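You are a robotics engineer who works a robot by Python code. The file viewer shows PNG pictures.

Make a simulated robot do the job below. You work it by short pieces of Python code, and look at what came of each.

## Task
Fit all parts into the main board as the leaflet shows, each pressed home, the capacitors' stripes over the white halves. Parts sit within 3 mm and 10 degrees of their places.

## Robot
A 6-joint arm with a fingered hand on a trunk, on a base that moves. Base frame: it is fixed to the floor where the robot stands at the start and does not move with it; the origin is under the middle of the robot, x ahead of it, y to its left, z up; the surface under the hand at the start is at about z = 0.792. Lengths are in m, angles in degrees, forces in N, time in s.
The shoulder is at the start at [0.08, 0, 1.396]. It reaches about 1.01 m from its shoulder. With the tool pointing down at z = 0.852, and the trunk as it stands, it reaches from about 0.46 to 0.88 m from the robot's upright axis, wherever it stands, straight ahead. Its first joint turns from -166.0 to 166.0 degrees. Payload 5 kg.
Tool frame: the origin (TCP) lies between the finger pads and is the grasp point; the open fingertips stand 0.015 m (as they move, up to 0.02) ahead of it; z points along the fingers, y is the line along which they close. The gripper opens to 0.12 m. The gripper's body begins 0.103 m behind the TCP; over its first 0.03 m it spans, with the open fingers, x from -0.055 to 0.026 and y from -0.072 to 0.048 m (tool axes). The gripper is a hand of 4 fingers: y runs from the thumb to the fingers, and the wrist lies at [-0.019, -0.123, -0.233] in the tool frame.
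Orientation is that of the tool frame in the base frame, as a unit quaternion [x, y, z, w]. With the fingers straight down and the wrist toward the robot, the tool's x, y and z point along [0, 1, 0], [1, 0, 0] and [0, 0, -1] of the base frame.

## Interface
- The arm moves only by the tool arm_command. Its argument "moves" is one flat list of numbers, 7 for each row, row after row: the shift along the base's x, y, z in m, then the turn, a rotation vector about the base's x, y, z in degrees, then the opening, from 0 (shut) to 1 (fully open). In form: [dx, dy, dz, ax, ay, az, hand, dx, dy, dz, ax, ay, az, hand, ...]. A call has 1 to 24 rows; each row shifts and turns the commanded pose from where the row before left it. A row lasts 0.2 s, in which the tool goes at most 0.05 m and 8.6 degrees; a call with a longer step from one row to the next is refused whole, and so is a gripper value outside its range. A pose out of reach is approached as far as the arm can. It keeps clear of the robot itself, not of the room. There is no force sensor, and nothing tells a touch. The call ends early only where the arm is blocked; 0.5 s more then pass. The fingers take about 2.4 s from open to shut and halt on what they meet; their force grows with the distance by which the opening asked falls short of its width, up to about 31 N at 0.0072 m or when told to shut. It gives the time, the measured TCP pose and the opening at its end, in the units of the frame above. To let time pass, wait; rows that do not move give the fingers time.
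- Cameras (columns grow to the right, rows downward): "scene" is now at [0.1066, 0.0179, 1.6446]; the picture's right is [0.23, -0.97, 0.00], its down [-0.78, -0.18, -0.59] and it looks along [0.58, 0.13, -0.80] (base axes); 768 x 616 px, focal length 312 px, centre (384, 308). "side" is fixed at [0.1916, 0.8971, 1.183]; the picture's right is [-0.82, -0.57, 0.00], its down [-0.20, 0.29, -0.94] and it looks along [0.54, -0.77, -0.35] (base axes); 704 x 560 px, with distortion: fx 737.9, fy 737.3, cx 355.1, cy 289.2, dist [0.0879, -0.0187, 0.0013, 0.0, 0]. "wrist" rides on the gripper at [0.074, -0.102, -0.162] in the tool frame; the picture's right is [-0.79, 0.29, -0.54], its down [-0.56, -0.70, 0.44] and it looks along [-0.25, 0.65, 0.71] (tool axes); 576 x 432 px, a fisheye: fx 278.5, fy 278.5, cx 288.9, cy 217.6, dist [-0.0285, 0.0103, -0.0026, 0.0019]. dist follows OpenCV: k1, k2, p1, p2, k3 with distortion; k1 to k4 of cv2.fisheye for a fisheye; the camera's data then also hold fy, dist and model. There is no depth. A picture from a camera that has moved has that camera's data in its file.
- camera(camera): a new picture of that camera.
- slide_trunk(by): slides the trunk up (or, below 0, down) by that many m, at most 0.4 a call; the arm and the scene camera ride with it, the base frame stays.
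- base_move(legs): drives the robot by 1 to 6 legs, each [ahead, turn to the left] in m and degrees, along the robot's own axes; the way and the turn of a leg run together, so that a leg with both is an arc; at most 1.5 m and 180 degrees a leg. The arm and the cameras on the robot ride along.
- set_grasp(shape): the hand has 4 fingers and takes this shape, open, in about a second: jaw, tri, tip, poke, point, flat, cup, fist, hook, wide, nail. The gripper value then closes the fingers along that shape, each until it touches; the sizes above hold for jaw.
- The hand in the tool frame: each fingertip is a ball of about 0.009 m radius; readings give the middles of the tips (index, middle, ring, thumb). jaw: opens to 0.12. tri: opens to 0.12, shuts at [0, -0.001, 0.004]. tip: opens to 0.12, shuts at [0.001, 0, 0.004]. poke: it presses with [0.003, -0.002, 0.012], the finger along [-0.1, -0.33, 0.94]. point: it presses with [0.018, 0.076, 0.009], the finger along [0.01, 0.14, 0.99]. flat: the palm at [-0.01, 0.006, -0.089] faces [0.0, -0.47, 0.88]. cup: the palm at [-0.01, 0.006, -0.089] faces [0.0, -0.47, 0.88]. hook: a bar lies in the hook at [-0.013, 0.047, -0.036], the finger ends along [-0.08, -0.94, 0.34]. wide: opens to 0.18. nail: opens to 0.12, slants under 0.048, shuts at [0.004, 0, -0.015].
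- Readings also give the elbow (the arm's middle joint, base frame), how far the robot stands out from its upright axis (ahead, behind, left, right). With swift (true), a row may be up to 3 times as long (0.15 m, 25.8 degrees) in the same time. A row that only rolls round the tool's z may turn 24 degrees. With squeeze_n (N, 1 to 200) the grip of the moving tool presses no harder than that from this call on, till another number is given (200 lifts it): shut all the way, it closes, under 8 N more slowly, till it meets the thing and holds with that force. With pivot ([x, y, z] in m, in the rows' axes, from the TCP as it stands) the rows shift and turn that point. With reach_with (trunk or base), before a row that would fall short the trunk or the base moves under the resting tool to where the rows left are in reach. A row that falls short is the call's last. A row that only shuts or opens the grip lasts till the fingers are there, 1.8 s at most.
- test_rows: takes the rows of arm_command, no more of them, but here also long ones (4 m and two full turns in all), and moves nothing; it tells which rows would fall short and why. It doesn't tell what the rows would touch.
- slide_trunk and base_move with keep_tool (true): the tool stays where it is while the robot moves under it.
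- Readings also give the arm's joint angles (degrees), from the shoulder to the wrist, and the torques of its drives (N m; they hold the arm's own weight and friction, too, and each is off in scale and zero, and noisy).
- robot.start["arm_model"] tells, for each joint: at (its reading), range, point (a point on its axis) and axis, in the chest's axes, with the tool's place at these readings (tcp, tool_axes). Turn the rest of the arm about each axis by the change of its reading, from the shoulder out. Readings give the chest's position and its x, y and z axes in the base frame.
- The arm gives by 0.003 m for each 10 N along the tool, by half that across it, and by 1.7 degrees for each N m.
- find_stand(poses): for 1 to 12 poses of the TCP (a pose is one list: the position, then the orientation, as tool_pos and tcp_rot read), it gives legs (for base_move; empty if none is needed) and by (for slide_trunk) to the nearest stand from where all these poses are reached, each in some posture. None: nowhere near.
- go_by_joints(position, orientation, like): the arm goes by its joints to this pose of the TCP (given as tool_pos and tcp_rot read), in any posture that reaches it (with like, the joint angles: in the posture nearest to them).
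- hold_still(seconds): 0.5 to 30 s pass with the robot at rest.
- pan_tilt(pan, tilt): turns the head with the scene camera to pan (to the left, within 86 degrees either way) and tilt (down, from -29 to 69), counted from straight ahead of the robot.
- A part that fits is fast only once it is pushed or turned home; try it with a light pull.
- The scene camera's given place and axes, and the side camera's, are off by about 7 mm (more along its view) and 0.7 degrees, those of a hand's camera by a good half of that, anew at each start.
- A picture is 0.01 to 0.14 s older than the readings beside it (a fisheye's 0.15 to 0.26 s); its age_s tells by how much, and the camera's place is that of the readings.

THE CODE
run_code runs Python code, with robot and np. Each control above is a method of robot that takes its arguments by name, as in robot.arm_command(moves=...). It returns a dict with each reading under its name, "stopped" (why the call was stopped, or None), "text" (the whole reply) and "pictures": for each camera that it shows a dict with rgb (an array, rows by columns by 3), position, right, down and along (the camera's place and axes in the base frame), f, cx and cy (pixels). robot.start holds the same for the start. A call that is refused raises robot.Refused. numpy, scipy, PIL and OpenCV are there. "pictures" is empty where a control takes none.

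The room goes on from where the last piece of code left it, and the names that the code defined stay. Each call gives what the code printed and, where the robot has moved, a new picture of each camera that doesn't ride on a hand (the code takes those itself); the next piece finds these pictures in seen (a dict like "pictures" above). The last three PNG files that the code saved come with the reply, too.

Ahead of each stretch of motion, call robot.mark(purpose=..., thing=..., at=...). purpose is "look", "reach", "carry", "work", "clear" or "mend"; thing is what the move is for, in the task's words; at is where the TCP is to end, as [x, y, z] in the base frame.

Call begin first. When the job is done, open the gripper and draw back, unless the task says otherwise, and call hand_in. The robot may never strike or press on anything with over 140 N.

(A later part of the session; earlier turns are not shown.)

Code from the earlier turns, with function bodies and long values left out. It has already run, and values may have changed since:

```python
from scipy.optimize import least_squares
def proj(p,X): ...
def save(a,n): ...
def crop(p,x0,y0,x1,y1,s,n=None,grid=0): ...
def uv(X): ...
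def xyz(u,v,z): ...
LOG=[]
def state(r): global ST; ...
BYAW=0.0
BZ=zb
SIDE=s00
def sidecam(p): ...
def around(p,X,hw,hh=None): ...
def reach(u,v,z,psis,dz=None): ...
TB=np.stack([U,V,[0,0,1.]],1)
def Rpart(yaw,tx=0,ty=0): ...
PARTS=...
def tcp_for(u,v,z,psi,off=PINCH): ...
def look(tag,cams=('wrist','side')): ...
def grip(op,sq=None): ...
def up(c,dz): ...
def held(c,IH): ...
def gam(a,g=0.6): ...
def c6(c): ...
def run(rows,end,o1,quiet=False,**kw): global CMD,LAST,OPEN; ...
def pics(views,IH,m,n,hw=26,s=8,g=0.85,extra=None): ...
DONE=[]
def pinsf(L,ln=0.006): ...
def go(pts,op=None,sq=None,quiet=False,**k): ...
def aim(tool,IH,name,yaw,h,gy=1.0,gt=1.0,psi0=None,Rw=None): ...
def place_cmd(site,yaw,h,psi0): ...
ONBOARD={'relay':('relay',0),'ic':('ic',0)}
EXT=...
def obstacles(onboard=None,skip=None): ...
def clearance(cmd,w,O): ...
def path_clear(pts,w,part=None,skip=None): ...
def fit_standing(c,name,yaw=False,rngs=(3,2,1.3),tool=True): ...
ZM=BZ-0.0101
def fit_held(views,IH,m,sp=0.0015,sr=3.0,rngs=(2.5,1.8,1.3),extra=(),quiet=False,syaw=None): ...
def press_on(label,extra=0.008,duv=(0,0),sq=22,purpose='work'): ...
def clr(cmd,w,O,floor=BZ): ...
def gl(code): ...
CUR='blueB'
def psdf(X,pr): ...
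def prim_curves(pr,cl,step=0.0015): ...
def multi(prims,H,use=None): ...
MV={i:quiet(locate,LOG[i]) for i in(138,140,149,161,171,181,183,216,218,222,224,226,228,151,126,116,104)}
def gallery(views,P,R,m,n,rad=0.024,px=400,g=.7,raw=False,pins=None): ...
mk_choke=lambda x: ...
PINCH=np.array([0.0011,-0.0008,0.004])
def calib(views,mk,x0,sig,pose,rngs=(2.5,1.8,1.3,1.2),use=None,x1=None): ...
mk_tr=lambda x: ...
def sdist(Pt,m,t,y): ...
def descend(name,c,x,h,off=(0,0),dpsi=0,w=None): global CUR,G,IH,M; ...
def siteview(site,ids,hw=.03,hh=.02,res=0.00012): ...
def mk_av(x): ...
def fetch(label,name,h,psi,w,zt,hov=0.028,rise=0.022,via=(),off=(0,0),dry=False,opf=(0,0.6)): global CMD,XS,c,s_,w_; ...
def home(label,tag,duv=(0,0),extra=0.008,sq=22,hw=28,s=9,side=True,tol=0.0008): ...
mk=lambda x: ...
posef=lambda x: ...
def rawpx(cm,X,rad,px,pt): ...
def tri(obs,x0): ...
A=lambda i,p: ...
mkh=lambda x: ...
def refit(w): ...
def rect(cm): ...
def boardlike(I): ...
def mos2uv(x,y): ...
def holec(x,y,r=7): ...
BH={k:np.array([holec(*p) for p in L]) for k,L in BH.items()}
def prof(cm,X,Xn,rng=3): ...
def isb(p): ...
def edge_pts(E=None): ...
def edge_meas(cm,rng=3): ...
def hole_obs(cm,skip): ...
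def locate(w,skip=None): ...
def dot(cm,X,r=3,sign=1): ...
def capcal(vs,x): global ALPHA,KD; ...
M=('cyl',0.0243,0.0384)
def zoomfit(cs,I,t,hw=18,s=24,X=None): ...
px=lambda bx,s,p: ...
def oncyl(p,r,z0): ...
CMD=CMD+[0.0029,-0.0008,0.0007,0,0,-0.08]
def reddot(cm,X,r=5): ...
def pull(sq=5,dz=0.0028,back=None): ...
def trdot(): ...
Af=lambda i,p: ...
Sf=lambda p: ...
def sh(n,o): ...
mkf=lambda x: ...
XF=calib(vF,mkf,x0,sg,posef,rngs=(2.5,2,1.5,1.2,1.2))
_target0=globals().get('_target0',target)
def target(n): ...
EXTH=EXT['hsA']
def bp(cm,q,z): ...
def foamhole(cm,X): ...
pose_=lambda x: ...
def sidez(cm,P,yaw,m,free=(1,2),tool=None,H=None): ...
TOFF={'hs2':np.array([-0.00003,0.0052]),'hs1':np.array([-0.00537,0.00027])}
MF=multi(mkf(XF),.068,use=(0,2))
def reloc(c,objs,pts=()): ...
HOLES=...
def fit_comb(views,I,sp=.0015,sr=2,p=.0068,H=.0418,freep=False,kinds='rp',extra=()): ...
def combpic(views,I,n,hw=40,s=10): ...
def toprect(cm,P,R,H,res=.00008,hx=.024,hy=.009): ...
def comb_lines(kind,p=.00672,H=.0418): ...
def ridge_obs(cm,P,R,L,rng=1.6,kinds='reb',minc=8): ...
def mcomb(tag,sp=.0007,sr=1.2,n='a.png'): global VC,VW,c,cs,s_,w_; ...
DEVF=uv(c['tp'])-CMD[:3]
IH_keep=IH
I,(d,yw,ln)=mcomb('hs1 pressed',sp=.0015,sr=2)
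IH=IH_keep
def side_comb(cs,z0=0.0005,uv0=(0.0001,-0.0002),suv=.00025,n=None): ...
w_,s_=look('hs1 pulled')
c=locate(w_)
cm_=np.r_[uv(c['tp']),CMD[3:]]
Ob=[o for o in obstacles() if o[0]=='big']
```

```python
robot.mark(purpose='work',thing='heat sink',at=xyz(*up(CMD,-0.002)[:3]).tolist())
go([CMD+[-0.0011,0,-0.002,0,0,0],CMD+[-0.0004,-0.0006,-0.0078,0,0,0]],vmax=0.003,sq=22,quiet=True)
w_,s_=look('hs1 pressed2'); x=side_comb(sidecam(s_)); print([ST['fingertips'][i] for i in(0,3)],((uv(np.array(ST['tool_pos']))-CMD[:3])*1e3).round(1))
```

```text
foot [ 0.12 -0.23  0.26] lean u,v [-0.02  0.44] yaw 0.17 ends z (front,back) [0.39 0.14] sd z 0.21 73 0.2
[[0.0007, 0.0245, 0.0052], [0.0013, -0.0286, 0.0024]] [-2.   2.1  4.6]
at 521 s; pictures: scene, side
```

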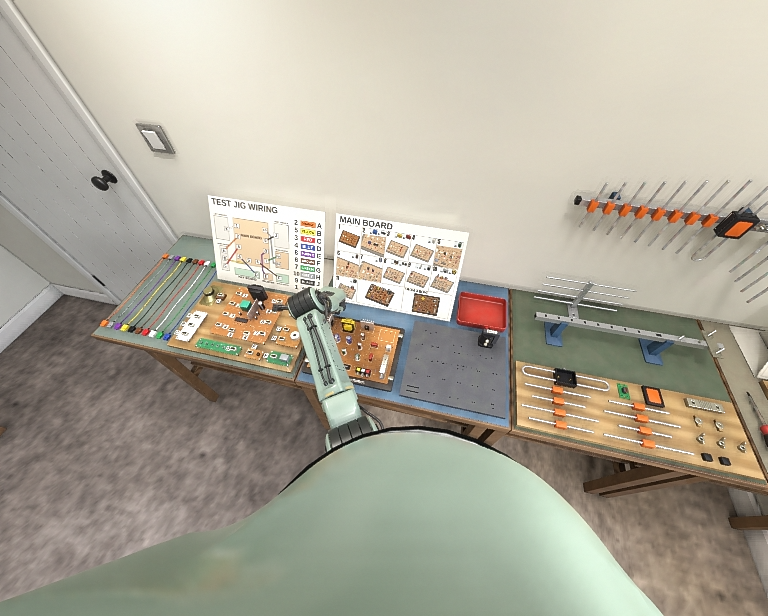

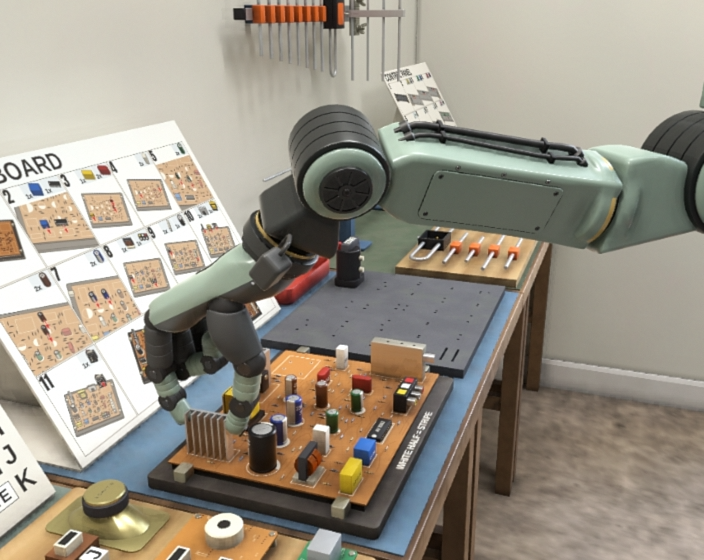

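```python
EXT['hsB']=EXTH
ob=dict(ONBOARD); ob['hsB']=('hs1',90); tf=uv(target('fb'))
for psi in(36,42,48):
  for h in(.042,.045):
    g=c6(tcp_for(XF[0],XF[1],ZM+h,psi,PINCH)); p=c6(tcp_for(tf[0],tf[1],BZ+h-.002,psi,PINCH))
    Of=[o for o in obstacles(ob) if o[0]=='fb']; parts=[(str(k),multi([pr],.068),Of[0][2],0) for k,pr in enumerate(EXT['fb'][3]) if k>0]
    print(psi,h,'self',[clr(up(g,-.002),w,parts)[0] for w in(.032,.048)],'place',clr(p,.05,obstacles(ob,'fb'))[0],reach(*g[:3],[psi])[0][1:])
```

```text
36 0.042 self [[(3.1, '4'), (5.3, '3')], [(6.1, '2'), (7.6, '6')]] place [(15.3, 'whiteA'), (15.9, 'hsA')] (np.float64(0.0), [28.0, 28.0, 68.0, 33.0, -80.0, -65.0])
36 0.045 self [[(2.6, '4'), (4.1, '6')], [(7.4, '4'), (9.0, '2')]] place [(16.7, 'hsA'), (17.3, 'whiteA')] (np.float64(0.0), [28.0, 28.0, 69.0, 33.0, -80.0, -65.0])
42 0.042 self [[(3.1, '3'), (4.9, '4')], [(6.3, '2'), (7.0, '6')]] place [(12.0, 'hsA'), (17.2, 'whiteA')] (np.float64(0.0), [28.0, 30.0, 65.0, 35.0, -82.0, -71.0])
42 0.045 self [[(3.1, '3'), (4.3, '6')], [(8.4, '3'), (9.2, '2')]] place [(12.9, 'hsA'), (19.0, 'whiteA')] (np.float64(0.0), [28.0, 30.0, 65.0, 35.0, -82.0, -71.0])
48 0.042 self [[(0.8, '3'), (4.7, '2')], [(6.0, '3'), (6.4, '6')]] place [(8.3, 'hsA'), (19.4, 'whiteA')] (np.float64(0.0), [28.0, 32.0, 61.0, 36.0, -84.0, -77.0])
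48 0.045 self [[(0.8, '3'), (4.2, '2')], [(6.0, '3'), (9.1, '2')]] place [(9.4, 'hsA'), (21.1, 'whiteA')] (np.float64(0.0), [28.0, 32.0, 61.0, 36.0, -85.0, -77.0])
at 521 s; pictures: none, as the robot has not moved
```

```python
ONBOARD['hsB']=('hs1',90); DONE.append('hs1')
robot.mark(purpose='clear',thing='heat sink',at=xyz(*up(CMD,0.035)[:3]).tolist())
go([CMD+[-0.0007,0.0007,0.0060,0,0,0]],vmax=0.004,ease=False,quiet=True,sq=5)
d0=xyz(0,0.0006,0.0006); d1=xyz(0,0.0008,0.004)
run([[*d0,0,0,0,0.041/0.12],[*d1,0,0,0,0.041/0.12]],CMD+[0,0.0014,0.0046,0,0,0],0.041/0.12,quiet=True)
PARTS['fb']=[MF,XF[0],XF[1],0]
ps=fetch('flyback','fb',0.043,40,0.049,0.888,hov=0.042,rise=0.02,opf=(0.2,0.8))
ID_F=w_['id']; gallery([c,sidecam(s_)],*ps,multi(mkf(XF),.068),'a.png',rad=.06,px=600,g=.6)
side_comb(sidecam(s_))
```

```text
clear (np.float64(4.2), 'big') (np.float64(11.7), 'fb') at grasp ([(276.5, 'whiteA'), (286.5, 'tuner')], 34.0)
t 526.6 cmd [194.8 795.9 882.4] [40.  0.  0.] err [-1.4  1.5 -2. ] w 0.0468 tq [2.04, 25.27, -1.71, 10.41, 0.66, 0.1, 0.09] trunk 0.147
loc corners 4 foam 22 holes 0 edges [0 0 0 0] dev [-1.51  2.34 -1.94] [-0.04 -0.05  0.05] sd [0.15 0.13 0.32] med 0.14
fb stands off by mm [-0.09 -0.4 ] n 169
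w 0.0468 [[-0.0004, 0.0335, 0.0049], [0.0, -0.0335, 0.0038]]
foot [ 0.12 -0.23  0.31] lean u,v [0.11 0.37] yaw 0.18 ends z (front,back) [0.42 0.21] sd z 0.21 73 0.23
at 527 s; pictures: scene, side, a.png
```

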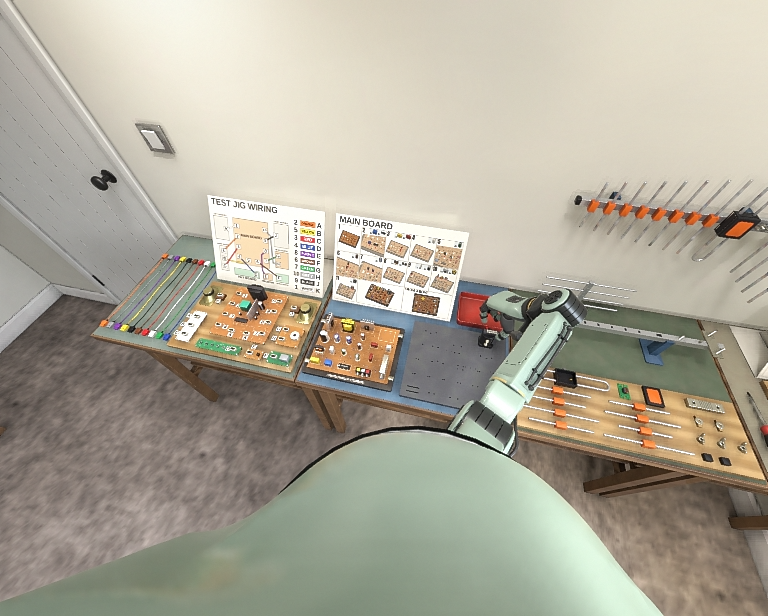

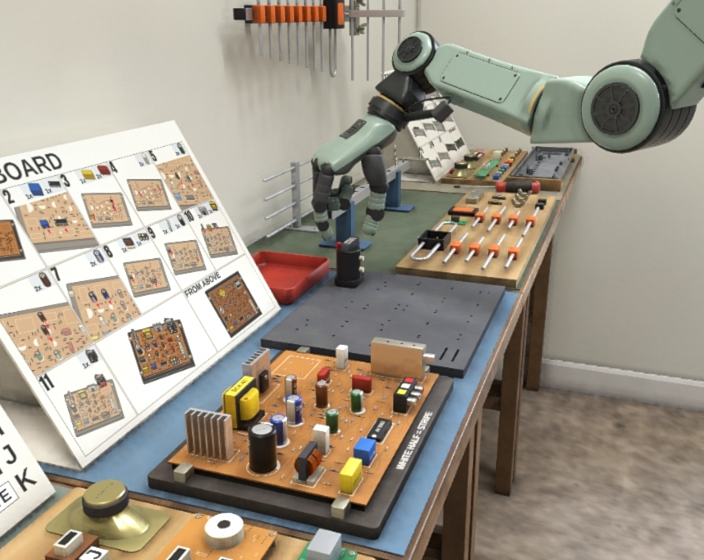

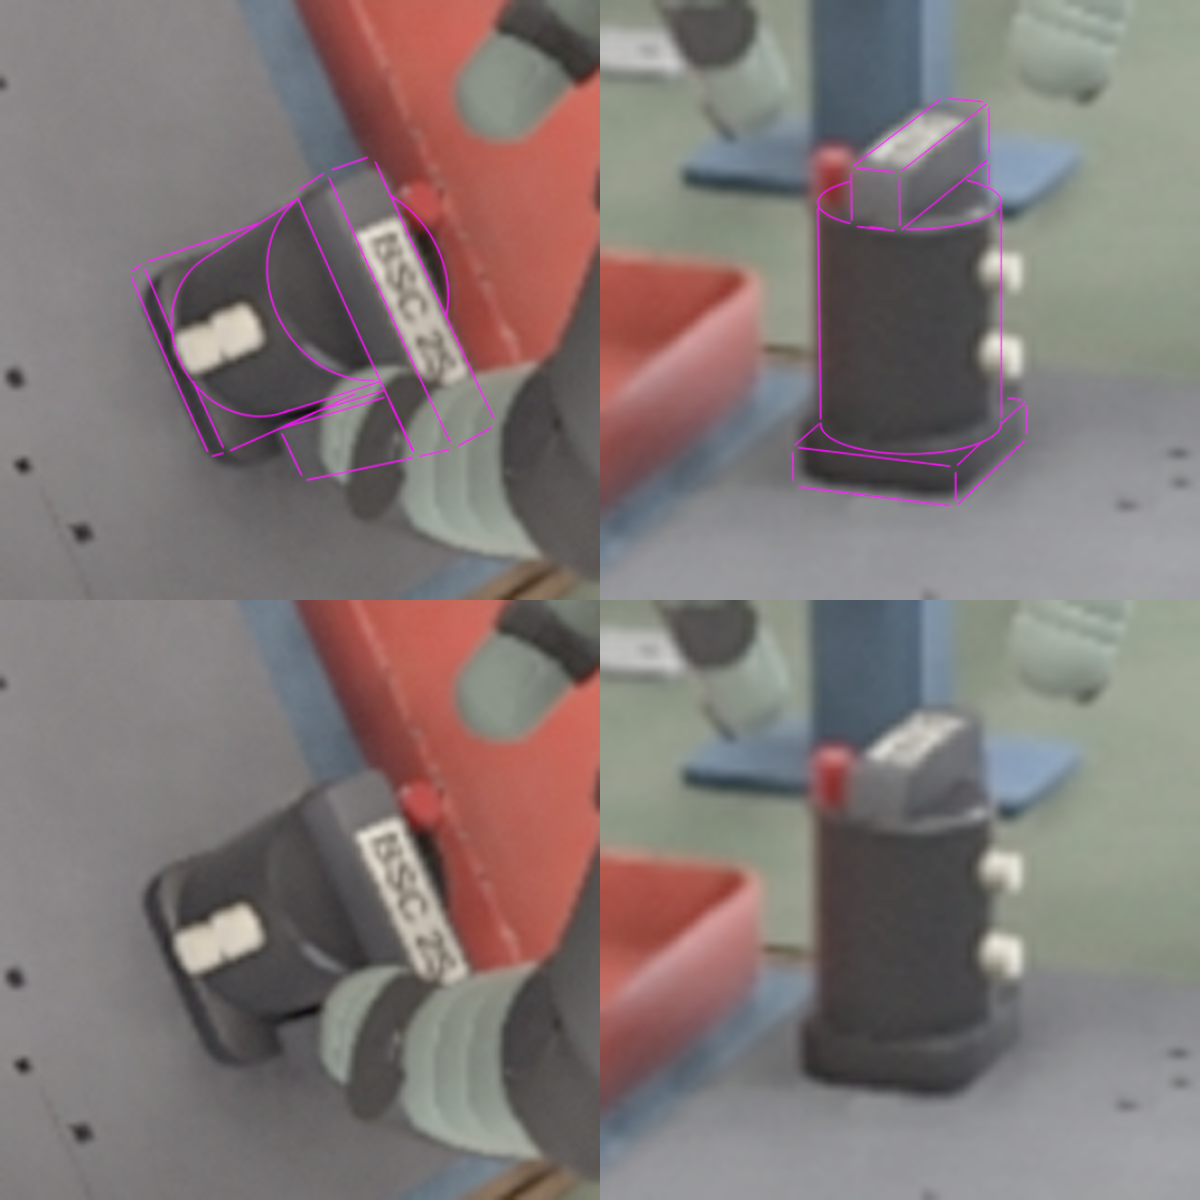

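```python
_pc0=globals().get('_pc0',prim_curves); _psdf0=globals().get('_psdf0',psdf)
def prim_curves(pr,cl,step=0.0015):
    if pr[0]=='rr':
        _,cx,cy,sx,sy,r,h=pr; pts=[]
        for k,(i,j) in enumerate([(1,1),(-1,1),(-1,-1),(1,-1)]):
            a=np.radians(90*k+np.linspace(0,90,7)); C_=np.array([cx+i*(sx/2-r),cy+j*(sy/2-r)]); arc=C_+r*np.stack([np.cos(a),np.sin(a)],1); pts.append(arc)
            i2,j2=[(-1,1),(-1,-1),(1,-1),(1,1)][k]; nx=np.array([cx+i2*(sx/2-r),cy+j2*(sy/2-r)])+r*np.array([np.cos(a[-1]),np.sin(a[-1])]); n=20 if k%2==0 else 15
            pts.append(arc[-1]+np.outer(np.linspace(0,1,n)[1:-1],nx-arc[-1]))
        pts=np.vstack(pts); return [np.c_[pts,np.full(len(pts),0.0003)]]
    if pr[0]=='rect':
        _,cx,cy,sx,sy,z=pr; out=[]
        for j in(-1,1): out+=[np.array([[cx+t*sx/2,cy+j*sy/2,z] for t in np.linspace(-.9,.9,14)]),np.array([[cx+j*sx/2,cy+t*sy/2,z] for t in np.linspace(-.7,.7,5)])]
        return out
    if pr[0]=='cs':
        _,z0,z1,cx,cy,r=pr; d=np.array([cl[0]-cx,cl[1]-cy]); az=np.arctan2(d[1],d[0]); da=np.arccos(min(1,r/np.linalg.norm(d)))
        return [np.array([[cx+r*np.cos(az+s*da),cy+r*np.sin(az+s*da),z] for z in np.linspace(z0+.003,z1-.004,22)]) for s in(-1,1)]
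    if pr[0]=='knob':
        _,y0,y1,cx,cz,r=pr; d=np.array([cl[0]-cx,cl[2]-cz]); az=np.arctan2(d[1],d[0]); da=np.arccos(min(1,r/np.linalg.norm(d))); out=[np.array([[cx+r*np.cos(az+s*da),y,cz+r*np.sin(az+s*da)] for y in np.linspace(y0+.001,y1-.0015,4)]) for s in(-1,1)]
        t=az+np.pi+np.linspace(-1.3,1.3,9) if cl[1]<y0 else az+np.linspace(-1.3,1.3,9); return out+[np.stack([cx+r*np.cos(t),0*t+y0,cz+r*np.sin(t)],1)]
    return _pc0(pr,cl,step)
def psdf(X,p):
    if p[0]=='rr':
        _,cx,cy,sx,sy,r,h=p; q=np.abs(X[...,:2]-[cx,cy])-[sx/2-r,sy/2-r]; d=np.linalg.norm(np.maximum(q,0),axis=-1)+np.minimum(q.max(-1),0)-r; return np.maximum(d,np.abs(X[...,2]-h/2)-h/2)
    if p[0]=='rect': return np.ones(X.shape[:-1])
    if p[0]=='cs': return _psdf0(X,('c',2,*p[1:]))
    if p[0]=='knob': return _psdf0(X,('c',1,*p[1:]))
    return _psdf0(X,p)
# u,v (can axis), r, base dx, dy, sx, sy, corner r, label cx, cy, sx, sy, z, knob x, y0, z1, z2, r
mkg=lambda x:[('cs',.008,.056,0,0,x[2]),('rr',x[3],x[4],x[5],x[6],x[7],.008),('rect',x[8],x[9],x[10],x[11],x[12]),('knob',x[14],-.0175,x[13],x[15],x[17]),('knob',x[14],-.0175,x[13],x[16],x[17]),('b',.0075,0,.056,.049,.0105,x[12]-.0563),('b',.027,0,.012,.011,.0105,.044)]
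x0=[.1915,.7976,.018,.003,0,.046,.037,.007,.0078,0,.031,.009,.0683,0,-.024,.0444,.027,.004]; sg=[.001]*18; sg[3]=sg[5]=sg[7]=.002
vG=[(MV[i],MV[i]) for i in (138,140,280,282,181,183,149,ID_F)]+[(MV[304],MV[304])]
XG=calib(vG,mkg,x0,sg,posef,rngs=(2.5,2,1.5,1.2,1.2),use=(0,1,2,3,4))
MG=multi(mkg(XG),.068,use=(0,1,2,3,4))
gallery([MV[i] for i in (138,280,149,ID_F)]+[sidecam(s_)],*posef(XG),MG,'a.png',rad=.05,px=390,g=.6)
```

```text
[ 1.9184e+02  7.9706e+02  1.8580e+01  4.1300e+00  4.3000e-01  4.5360e+01  3.5930e+01  7.6500e+00  7.4700e+00  2.5000e-01  3.0650e+01  9.9300e+00  6.8650e+01 -4.0000e-01 -2.3600e+01  4.4540e+01
  2.6490e+01  4.0100e+00] [144, 142, 142, 146, 142, 140, 138, 124, 129] med 0.58
at 527 s; pictures: a.png
```

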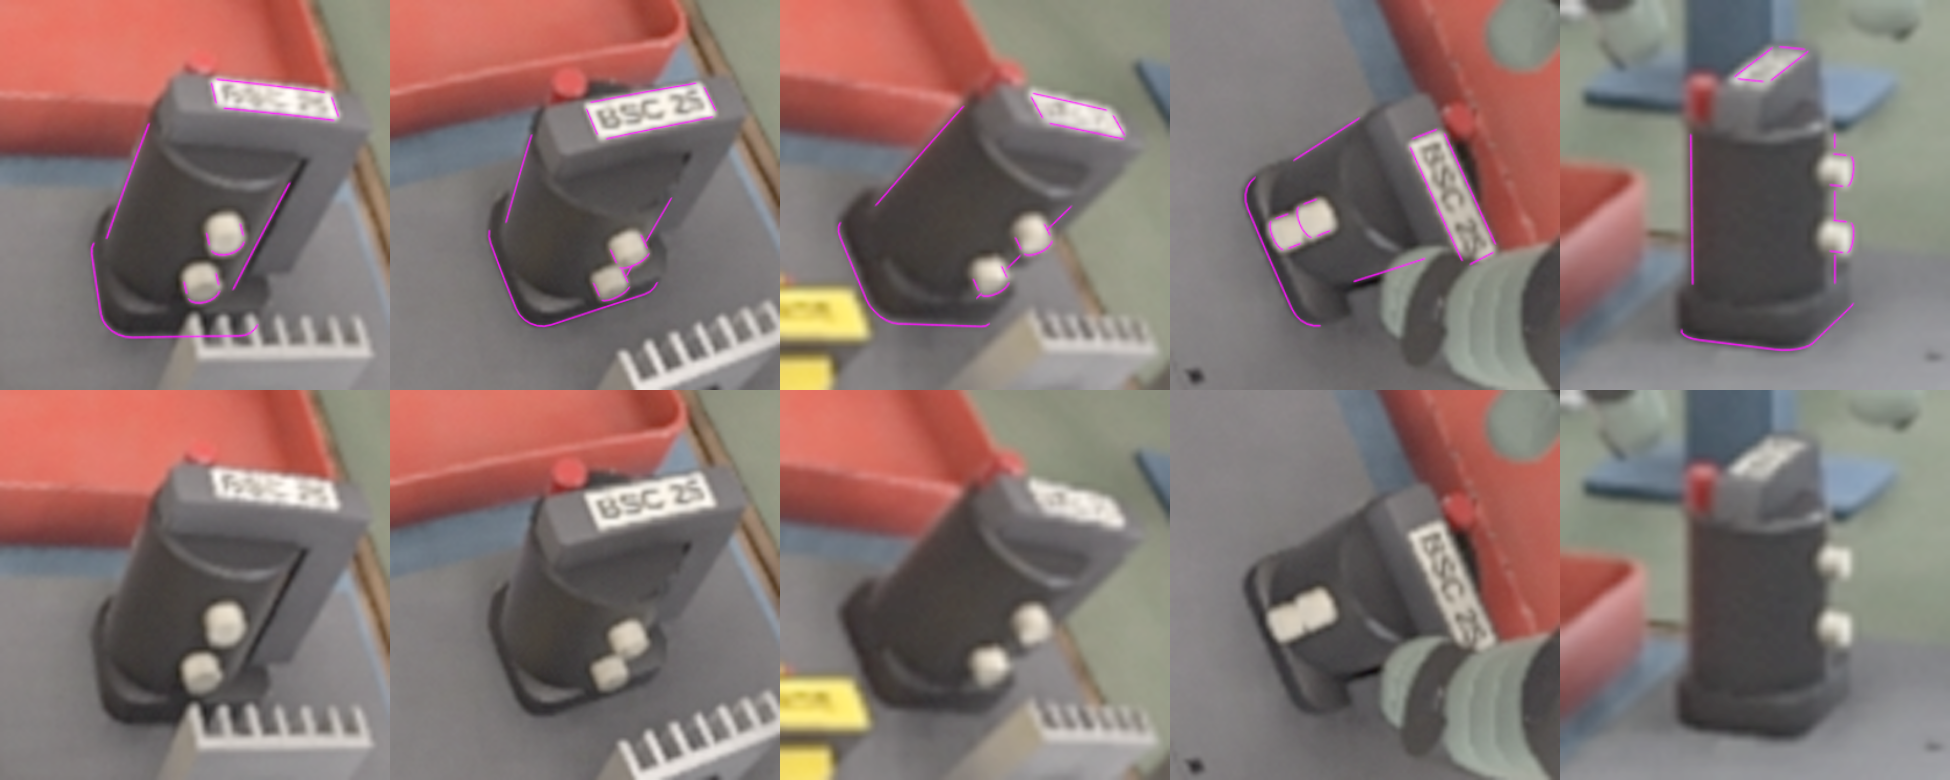

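```python
XG2=XG.copy(); sh2=np.array([.1915,.7974])-XG[:2]; XG2[:2]+=sh2
XG2[3]-=sh2[0]; XG2[4]-=sh2[1]; XG2[8]-=sh2[0]; XG2[9]-=sh2[1]; XG2[13]-=sh2[0]; XG2[14]-=sh2[1]; XG2[2]=.0184
MG=multi(mkg(XG2),.068,use=(0,1,2,3,4)); PARTS['fb']=[MG,XG2[0],XG2[1],0]; print((XG2*1e3).round(2))
XS,ps=fit_standing(c,'fb')
descend('fb',c,XS,0.043,off=(-0.0005,-0.0004))
w_,s_=look('fb open'); c=locate(w_); MV[w_['id']]=c; XS,ps=fit_standing(c,'fb')
print('can axis in tool',((c['tR'].T@(ps[0]+[0,0,.043]-c['tp']))*1e3).round(2),[ST['fingertips'][i] for i in(0,3)])
gallery([c,sidecam(s_)],*ps,MG,'a.png',rad=.06,px=600,g=.6)
```

```text
[ 1.915e+02  7.974e+02  1.840e+01  4.470e+00  9.000e-02  4.536e+01  3.593e+01  7.650e+00  7.800e+00 -9.000e-02  3.065e+01  9.930e+00  6.865e+01 -6.000e-02 -2.394e+01  4.454e+01  2.649e+01  4.010e+00]
fb stands off by mm [ 0.28 -0.41] n 125
clear ([(275.4, 'whiteA'), (285.3, 'tuner')], 34.0)
t 528.5 cmd [193.1 795.6 841.5] [40.  0.  0.] err [ 0.1  2.  -0.5] w 0.0468 tq [2.19, 25.33, -1.79, 10.08, 0.7, 0.09, -0.01] trunk 0.147
loc corners 4 foam 22 holes 0 edges [0 0 0 0] dev [-1.95  2.82 -1.13] [-0.13 -0.09  0.05] sd [0.09 0.09 0.28] med 0.19
fb stands off by mm [ 0.23 -0.28] n 116
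can axis in tool [ 0.38 -1.32  4.81] [[-0.0004, 0.0335, 0.0049], [0.0, -0.0335, 0.0038]]
at 529 s; pictures: scene, side, a.png
```

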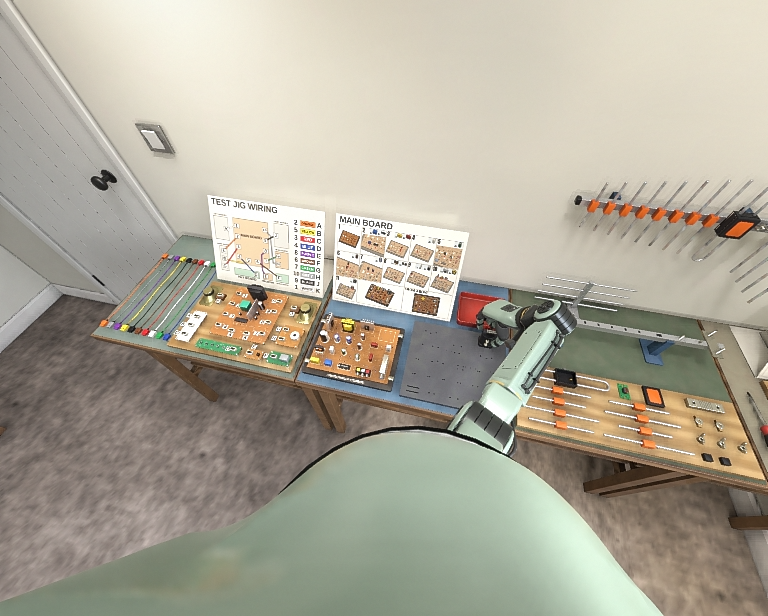

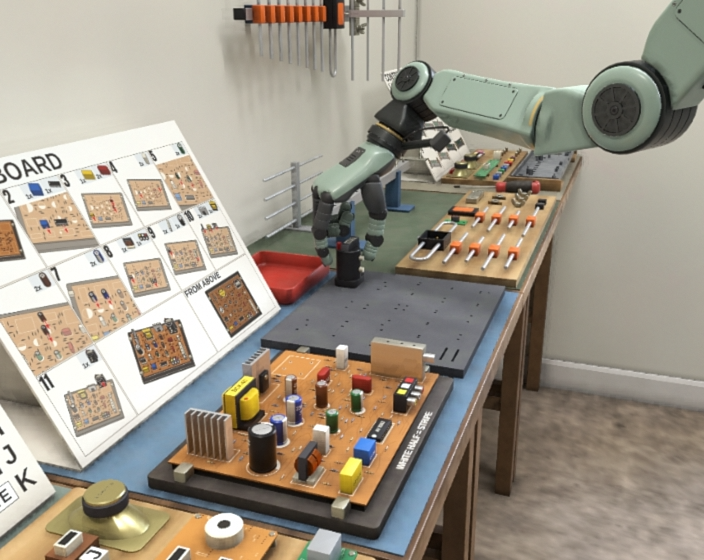

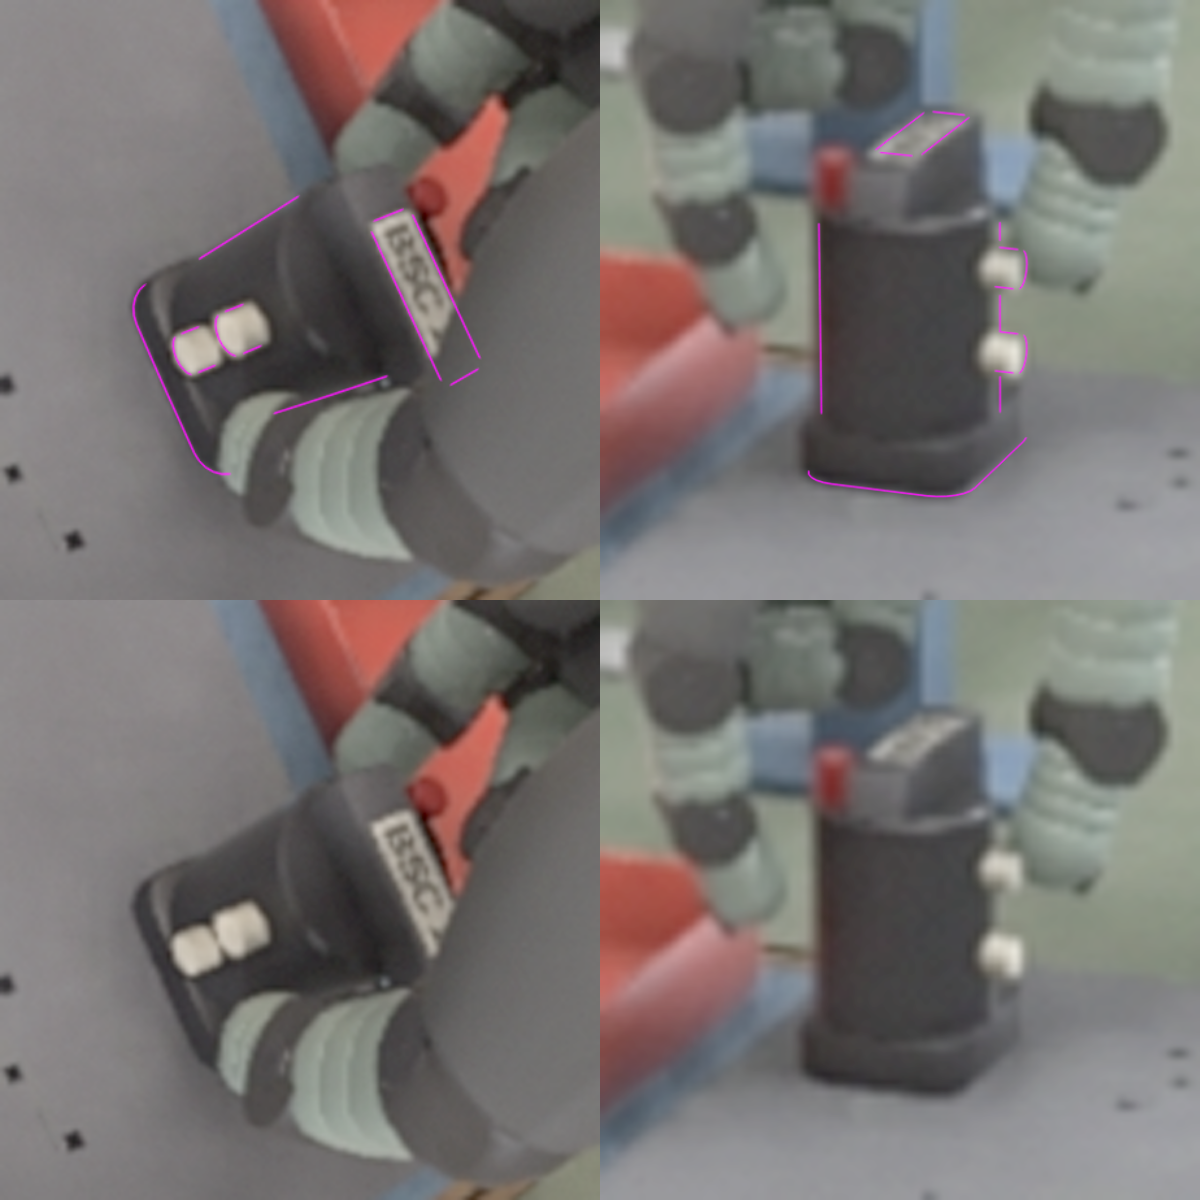

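```python
import inspect
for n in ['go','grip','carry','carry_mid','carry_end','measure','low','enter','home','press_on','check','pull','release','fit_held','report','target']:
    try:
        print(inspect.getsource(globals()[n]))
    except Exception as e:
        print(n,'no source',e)
print(CMD, CUR, EXT['fb'], TOFF)
print(ps)
```

```text
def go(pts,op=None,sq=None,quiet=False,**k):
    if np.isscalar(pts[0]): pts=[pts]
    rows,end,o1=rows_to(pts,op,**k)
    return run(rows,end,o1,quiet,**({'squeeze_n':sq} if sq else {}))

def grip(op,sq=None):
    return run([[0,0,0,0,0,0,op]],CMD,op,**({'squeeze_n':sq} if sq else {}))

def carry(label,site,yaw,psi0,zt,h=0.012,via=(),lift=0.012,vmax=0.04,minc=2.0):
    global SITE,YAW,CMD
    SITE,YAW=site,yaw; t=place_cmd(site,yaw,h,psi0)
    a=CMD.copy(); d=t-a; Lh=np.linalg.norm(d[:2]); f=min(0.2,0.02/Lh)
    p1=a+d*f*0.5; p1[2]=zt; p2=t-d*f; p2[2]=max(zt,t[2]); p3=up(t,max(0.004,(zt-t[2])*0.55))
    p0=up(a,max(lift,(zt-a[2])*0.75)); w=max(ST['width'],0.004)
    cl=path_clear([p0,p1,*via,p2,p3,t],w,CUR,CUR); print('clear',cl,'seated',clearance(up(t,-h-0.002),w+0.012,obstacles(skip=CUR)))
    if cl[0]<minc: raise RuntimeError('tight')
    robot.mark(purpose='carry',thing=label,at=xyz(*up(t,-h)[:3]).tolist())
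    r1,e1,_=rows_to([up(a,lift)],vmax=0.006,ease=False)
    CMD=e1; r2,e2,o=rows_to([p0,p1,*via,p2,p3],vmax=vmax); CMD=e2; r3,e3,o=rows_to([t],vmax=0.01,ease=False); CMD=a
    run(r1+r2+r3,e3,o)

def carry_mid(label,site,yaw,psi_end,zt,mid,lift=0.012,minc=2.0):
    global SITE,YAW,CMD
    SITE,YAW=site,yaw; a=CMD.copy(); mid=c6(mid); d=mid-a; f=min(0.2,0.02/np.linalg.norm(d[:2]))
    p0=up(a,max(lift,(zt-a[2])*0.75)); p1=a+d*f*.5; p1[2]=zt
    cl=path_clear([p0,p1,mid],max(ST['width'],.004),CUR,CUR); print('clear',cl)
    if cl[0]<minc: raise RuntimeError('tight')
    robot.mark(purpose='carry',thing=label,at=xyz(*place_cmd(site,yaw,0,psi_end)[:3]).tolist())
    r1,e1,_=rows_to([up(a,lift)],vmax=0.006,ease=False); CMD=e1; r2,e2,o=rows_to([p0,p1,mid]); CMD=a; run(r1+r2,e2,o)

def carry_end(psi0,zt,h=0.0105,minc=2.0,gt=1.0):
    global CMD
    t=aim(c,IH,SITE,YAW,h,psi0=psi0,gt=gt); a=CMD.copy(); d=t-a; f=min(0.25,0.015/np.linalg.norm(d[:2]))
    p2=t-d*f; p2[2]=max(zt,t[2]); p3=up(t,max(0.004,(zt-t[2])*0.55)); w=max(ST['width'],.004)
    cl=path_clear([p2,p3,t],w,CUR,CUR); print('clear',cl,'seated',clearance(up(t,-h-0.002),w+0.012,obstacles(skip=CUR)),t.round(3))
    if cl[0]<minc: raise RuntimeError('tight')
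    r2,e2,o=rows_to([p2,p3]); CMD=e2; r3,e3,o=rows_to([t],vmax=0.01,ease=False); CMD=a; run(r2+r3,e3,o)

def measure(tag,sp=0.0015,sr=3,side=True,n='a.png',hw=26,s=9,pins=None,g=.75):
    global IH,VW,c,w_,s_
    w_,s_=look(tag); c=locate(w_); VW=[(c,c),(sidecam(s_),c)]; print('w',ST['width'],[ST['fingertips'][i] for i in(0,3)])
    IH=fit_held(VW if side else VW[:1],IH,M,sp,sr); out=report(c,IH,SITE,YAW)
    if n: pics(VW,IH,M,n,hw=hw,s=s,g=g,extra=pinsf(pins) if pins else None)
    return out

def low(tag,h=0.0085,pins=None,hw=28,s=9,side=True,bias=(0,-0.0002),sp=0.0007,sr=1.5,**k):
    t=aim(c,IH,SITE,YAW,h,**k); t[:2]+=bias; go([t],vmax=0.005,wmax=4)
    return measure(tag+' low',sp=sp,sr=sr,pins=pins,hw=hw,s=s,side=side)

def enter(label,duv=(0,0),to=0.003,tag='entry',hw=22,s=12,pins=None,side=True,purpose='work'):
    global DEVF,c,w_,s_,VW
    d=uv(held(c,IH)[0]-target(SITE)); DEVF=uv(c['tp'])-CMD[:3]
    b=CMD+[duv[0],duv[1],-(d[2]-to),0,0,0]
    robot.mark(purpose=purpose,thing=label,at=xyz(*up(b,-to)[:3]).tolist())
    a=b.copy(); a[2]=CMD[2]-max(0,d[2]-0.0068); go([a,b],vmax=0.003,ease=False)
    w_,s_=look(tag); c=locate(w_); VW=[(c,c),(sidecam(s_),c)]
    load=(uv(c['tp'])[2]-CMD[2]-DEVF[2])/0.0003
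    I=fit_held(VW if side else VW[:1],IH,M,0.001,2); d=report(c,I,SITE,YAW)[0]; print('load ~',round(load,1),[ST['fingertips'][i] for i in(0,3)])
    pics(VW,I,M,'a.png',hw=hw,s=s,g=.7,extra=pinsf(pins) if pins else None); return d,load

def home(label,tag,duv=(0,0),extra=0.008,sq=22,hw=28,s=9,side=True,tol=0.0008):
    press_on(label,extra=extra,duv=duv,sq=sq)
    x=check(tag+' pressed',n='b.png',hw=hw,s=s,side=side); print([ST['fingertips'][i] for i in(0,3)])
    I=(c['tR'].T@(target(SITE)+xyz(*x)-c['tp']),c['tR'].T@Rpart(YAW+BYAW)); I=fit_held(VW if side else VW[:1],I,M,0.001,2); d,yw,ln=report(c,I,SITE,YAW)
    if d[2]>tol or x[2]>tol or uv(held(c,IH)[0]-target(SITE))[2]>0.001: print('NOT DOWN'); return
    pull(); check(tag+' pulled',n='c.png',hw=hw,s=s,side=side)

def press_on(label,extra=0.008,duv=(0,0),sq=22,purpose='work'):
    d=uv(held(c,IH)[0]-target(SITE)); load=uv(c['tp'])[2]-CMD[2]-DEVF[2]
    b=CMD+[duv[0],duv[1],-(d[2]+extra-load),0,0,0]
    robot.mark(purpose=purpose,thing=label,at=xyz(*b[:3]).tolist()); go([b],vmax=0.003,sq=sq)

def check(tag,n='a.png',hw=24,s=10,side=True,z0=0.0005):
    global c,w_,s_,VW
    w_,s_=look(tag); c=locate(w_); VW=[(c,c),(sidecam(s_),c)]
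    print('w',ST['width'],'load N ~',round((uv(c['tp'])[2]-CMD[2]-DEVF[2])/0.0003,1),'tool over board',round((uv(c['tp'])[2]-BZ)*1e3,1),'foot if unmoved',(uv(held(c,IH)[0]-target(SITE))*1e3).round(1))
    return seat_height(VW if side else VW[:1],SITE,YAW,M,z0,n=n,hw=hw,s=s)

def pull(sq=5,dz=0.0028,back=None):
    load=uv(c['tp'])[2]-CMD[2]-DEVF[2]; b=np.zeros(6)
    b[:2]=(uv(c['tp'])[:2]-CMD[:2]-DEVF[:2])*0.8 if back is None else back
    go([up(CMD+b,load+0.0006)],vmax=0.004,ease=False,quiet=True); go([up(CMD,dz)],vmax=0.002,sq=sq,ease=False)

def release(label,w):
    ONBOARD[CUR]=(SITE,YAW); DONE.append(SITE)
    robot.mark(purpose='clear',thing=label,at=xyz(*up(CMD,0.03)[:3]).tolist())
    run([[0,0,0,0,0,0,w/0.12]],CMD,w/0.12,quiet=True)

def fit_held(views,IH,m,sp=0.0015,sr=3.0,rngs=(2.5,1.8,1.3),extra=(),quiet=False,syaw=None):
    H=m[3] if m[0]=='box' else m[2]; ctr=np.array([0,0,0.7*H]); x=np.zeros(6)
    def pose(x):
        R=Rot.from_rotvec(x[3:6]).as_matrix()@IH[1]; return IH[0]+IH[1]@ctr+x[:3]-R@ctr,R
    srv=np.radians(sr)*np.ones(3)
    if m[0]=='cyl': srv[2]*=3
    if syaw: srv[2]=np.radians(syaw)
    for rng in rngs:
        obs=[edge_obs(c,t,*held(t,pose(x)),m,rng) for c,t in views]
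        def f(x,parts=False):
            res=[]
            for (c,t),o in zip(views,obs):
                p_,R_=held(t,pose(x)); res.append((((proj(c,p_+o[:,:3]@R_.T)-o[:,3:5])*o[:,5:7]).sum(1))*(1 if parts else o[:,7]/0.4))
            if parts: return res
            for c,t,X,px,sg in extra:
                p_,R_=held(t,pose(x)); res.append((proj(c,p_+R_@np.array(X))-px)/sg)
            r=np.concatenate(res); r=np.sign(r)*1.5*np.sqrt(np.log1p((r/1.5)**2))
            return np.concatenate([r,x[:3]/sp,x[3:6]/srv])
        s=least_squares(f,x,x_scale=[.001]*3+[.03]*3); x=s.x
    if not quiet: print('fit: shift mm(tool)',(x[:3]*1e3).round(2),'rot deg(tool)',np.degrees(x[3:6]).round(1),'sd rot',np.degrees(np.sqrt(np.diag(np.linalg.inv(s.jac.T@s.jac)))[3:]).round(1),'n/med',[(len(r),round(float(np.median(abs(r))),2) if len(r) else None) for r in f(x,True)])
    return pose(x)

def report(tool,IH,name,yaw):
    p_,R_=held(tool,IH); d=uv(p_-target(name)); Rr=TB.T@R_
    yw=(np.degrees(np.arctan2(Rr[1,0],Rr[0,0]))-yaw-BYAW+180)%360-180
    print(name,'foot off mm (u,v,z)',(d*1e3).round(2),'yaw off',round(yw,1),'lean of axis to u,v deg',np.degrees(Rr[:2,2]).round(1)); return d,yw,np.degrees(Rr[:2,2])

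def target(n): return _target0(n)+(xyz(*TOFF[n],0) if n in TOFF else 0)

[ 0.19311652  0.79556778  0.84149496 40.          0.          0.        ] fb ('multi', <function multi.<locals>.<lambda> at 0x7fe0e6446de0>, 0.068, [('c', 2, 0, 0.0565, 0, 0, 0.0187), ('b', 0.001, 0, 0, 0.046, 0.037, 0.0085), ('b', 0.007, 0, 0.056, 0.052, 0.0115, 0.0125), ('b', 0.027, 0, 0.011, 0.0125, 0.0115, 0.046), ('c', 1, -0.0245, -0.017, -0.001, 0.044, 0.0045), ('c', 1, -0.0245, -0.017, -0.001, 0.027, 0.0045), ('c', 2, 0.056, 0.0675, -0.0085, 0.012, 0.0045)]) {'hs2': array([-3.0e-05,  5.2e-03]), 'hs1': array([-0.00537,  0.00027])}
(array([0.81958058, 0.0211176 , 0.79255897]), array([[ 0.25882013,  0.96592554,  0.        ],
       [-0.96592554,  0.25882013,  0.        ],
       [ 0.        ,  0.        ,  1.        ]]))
at 529 s; pictures: none, as the robot has not moved
```

```python
w_,s_=look('fb pre')
from PIL import Image
Image.fromarray(w_['rgb']).resize((1152,864),Image.LANCZOS).save('a.png')
Image.fromarray(s_['rgb']).resize((1056,840),Image.LANCZOS).save('b.png')
print(MG)
print(BH['fb'], uv(_target0('fb')), HOLES.get('fb'))
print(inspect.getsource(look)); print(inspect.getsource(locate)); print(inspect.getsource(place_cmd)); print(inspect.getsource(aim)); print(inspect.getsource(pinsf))
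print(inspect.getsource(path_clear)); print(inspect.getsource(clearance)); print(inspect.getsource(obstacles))
```

```text
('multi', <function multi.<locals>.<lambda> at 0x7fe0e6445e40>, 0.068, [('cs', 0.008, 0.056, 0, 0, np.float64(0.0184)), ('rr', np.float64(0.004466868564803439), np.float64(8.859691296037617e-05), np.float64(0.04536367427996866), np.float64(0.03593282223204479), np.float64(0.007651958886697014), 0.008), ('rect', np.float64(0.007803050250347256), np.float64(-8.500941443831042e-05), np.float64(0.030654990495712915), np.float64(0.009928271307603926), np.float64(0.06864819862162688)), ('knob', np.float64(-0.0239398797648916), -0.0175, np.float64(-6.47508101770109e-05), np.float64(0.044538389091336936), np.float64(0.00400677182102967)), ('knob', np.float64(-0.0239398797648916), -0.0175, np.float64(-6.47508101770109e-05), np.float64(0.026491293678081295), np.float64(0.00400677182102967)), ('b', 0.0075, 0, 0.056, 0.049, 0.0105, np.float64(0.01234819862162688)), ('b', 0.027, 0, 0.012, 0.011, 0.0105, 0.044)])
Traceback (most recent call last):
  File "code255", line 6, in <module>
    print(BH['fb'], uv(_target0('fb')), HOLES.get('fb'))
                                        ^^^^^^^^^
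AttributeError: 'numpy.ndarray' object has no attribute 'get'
at 529 s; pictures: scene, side, a.png, b.png
```

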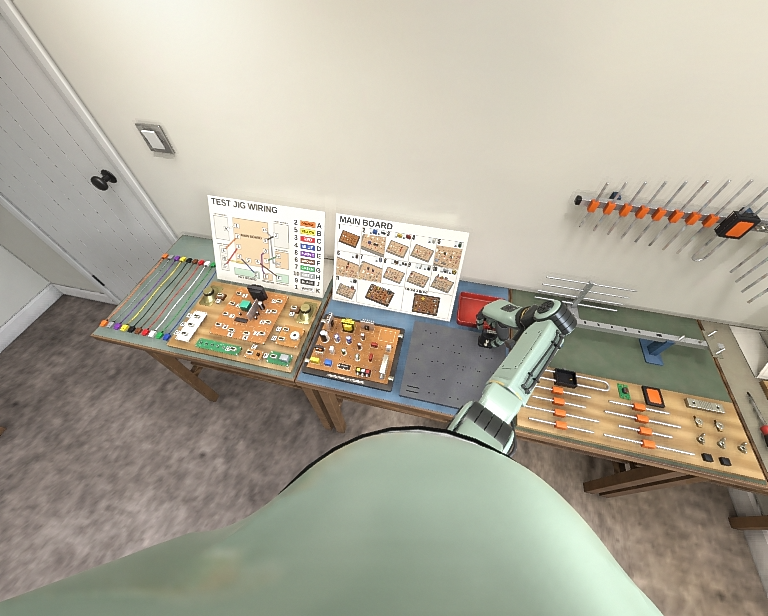

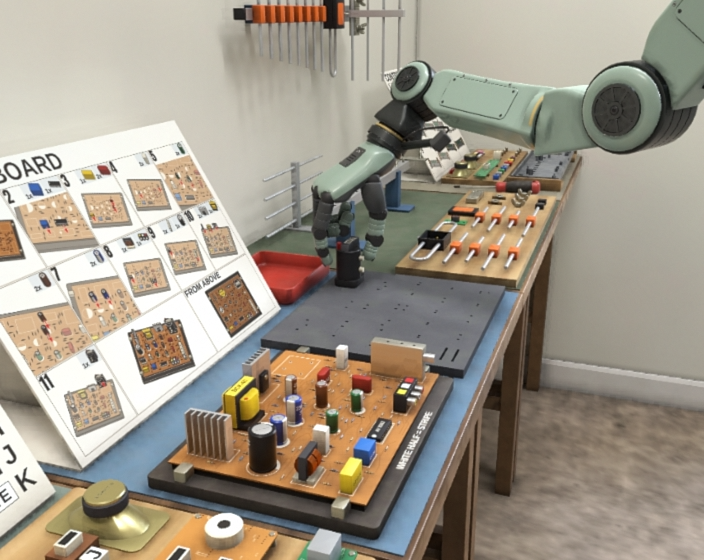

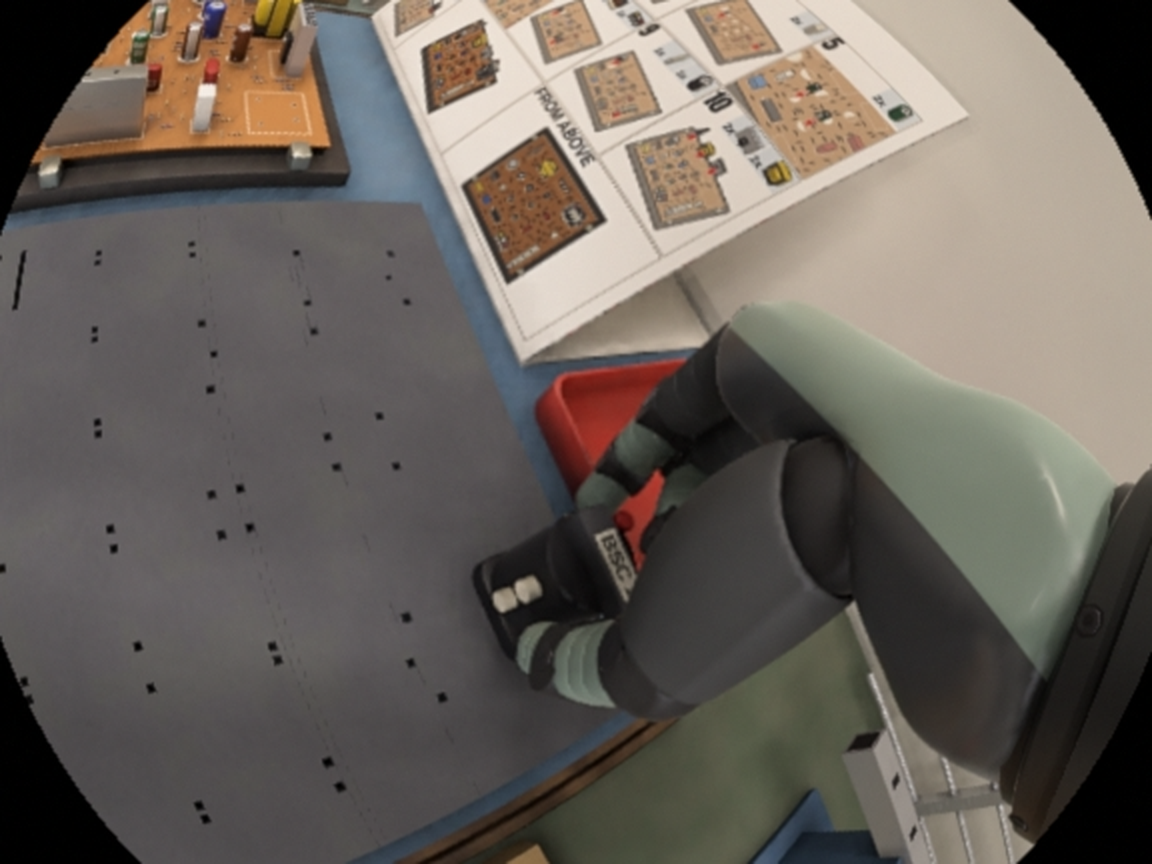

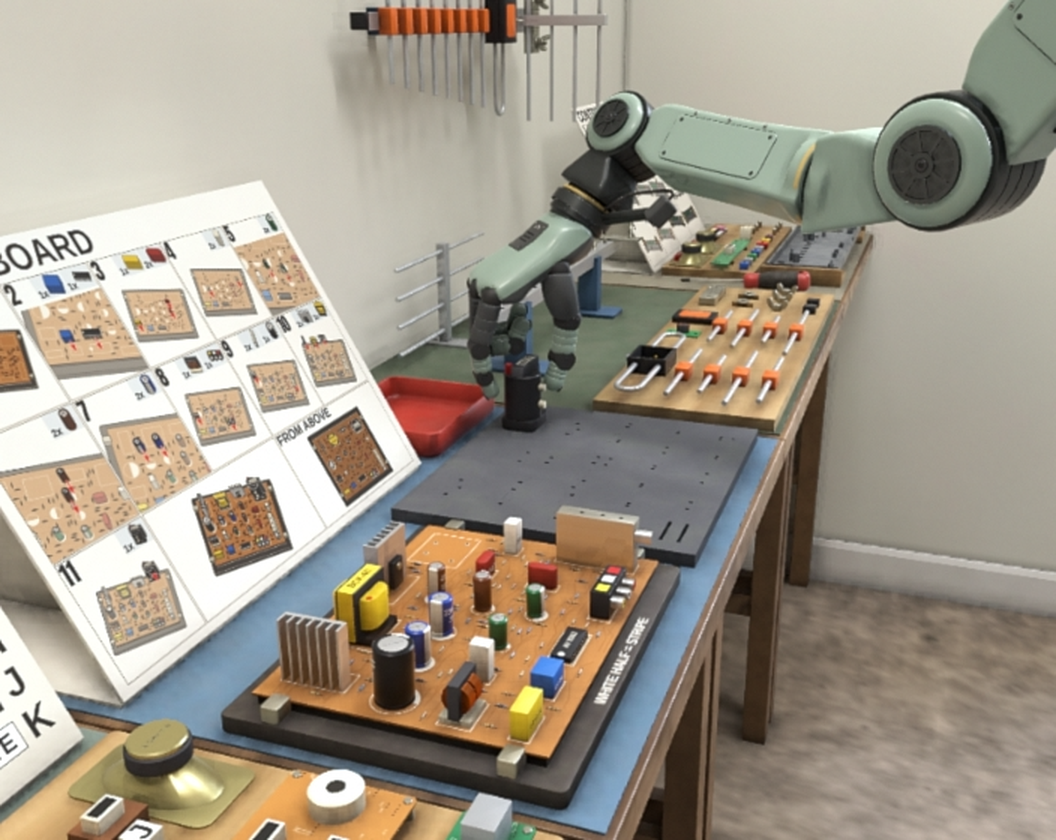

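```python
print(BH['fb'], uv(_target0('fb')))
print(ST['fingertips'],ST['width'])
```

```text
[[-0.12580004  0.75844521]
 [-0.10788759  0.75844781]
 [-0.13164966  0.73435204]
 [-0.10166555  0.73454027]] [-0.11667061  0.74641321  0.80265897]
[[-0.0004, 0.0335, 0.0049], [-0.012, -0.004, -0.0551], [-0.0332, -0.0081, -0.067], [0.0, -0.0335, 0.0038]] 0.0468
at 529 s; pictures: none, as the robot has not moved
```

```python
TOFF['fb']=np.array([-0.00457,-0.00009]); EXT_FB_MULTI=EXT['fb']
PINS_FB=[(.00447-.009,.012),(.00447+.009,.012),(.00447-.015,-.012),(.00447+.015,-.012)]
robot.mark(purpose='reach',thing='flyback transformer',at=xyz(*CMD[:3]).tolist())
grip(0,16)
w_,s_=look('fb gripped'); c=locate(w_); VW=[(c,c),(sidecam(s_),c)]
print(ST['width'],ST['fingertips'])
IH=(c['tR'].T@(ps[0]-c['tp']),c['tR'].T@ps[1]); IH_stand=IH
print('standing IH',(IH[0]*1e3).round(2))
I=fit_held(VW[:1],IH,M,0.001,2); p_,R_=held(c,I); print(uv(p_),uv(ps[0]),np.degrees((TB.T@R_)[:2,2]),np.degrees(np.arctan2((TB.T@R_)[1,0],(TB.T@R_)[0,0])))
pics(VW,I,M,'a.png',hw=55,s=5,g=.6)
```

```text
t 531.2 cmd [193.1 795.6 841.5] [40.  0.  0.] err [-1.8  1.8 -2.8] w 0.0318 tq [2.35, 26.79, -1.8, 10.88, 1.01, 0.04, 0.07] trunk 0.147
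loc corners 4 foam 20 holes 0 edges [0 0 0 0] dev [-1.98  2.79 -1.58] [-0.16 -0.07  0.04] sd [0.09 0.09 0.29] med 0.18
0.0314 [[0.0011, 0.0236, 0.0046], [-0.0108, -0.0031, -0.0691], [-0.0327, -0.0057, -0.0779], [0.0005, -0.0269, 0.0032]]
standing IH [ 0.3  -1.18 47.36]
fit: shift mm(tool) [ 0.1  -0.17  0.23] rot deg(tool) [-0.4  0.7 -2.7] sd rot [0.2 0.2 0.2] n/med [(112, 0.1)]
[0.19105766 0.79679854 0.79233716] [0.19172503 0.79711969 0.79255897] [0.84144265 0.15000066] 2.7283522219749514
at 532 s; pictures: scene, side, a.png
```

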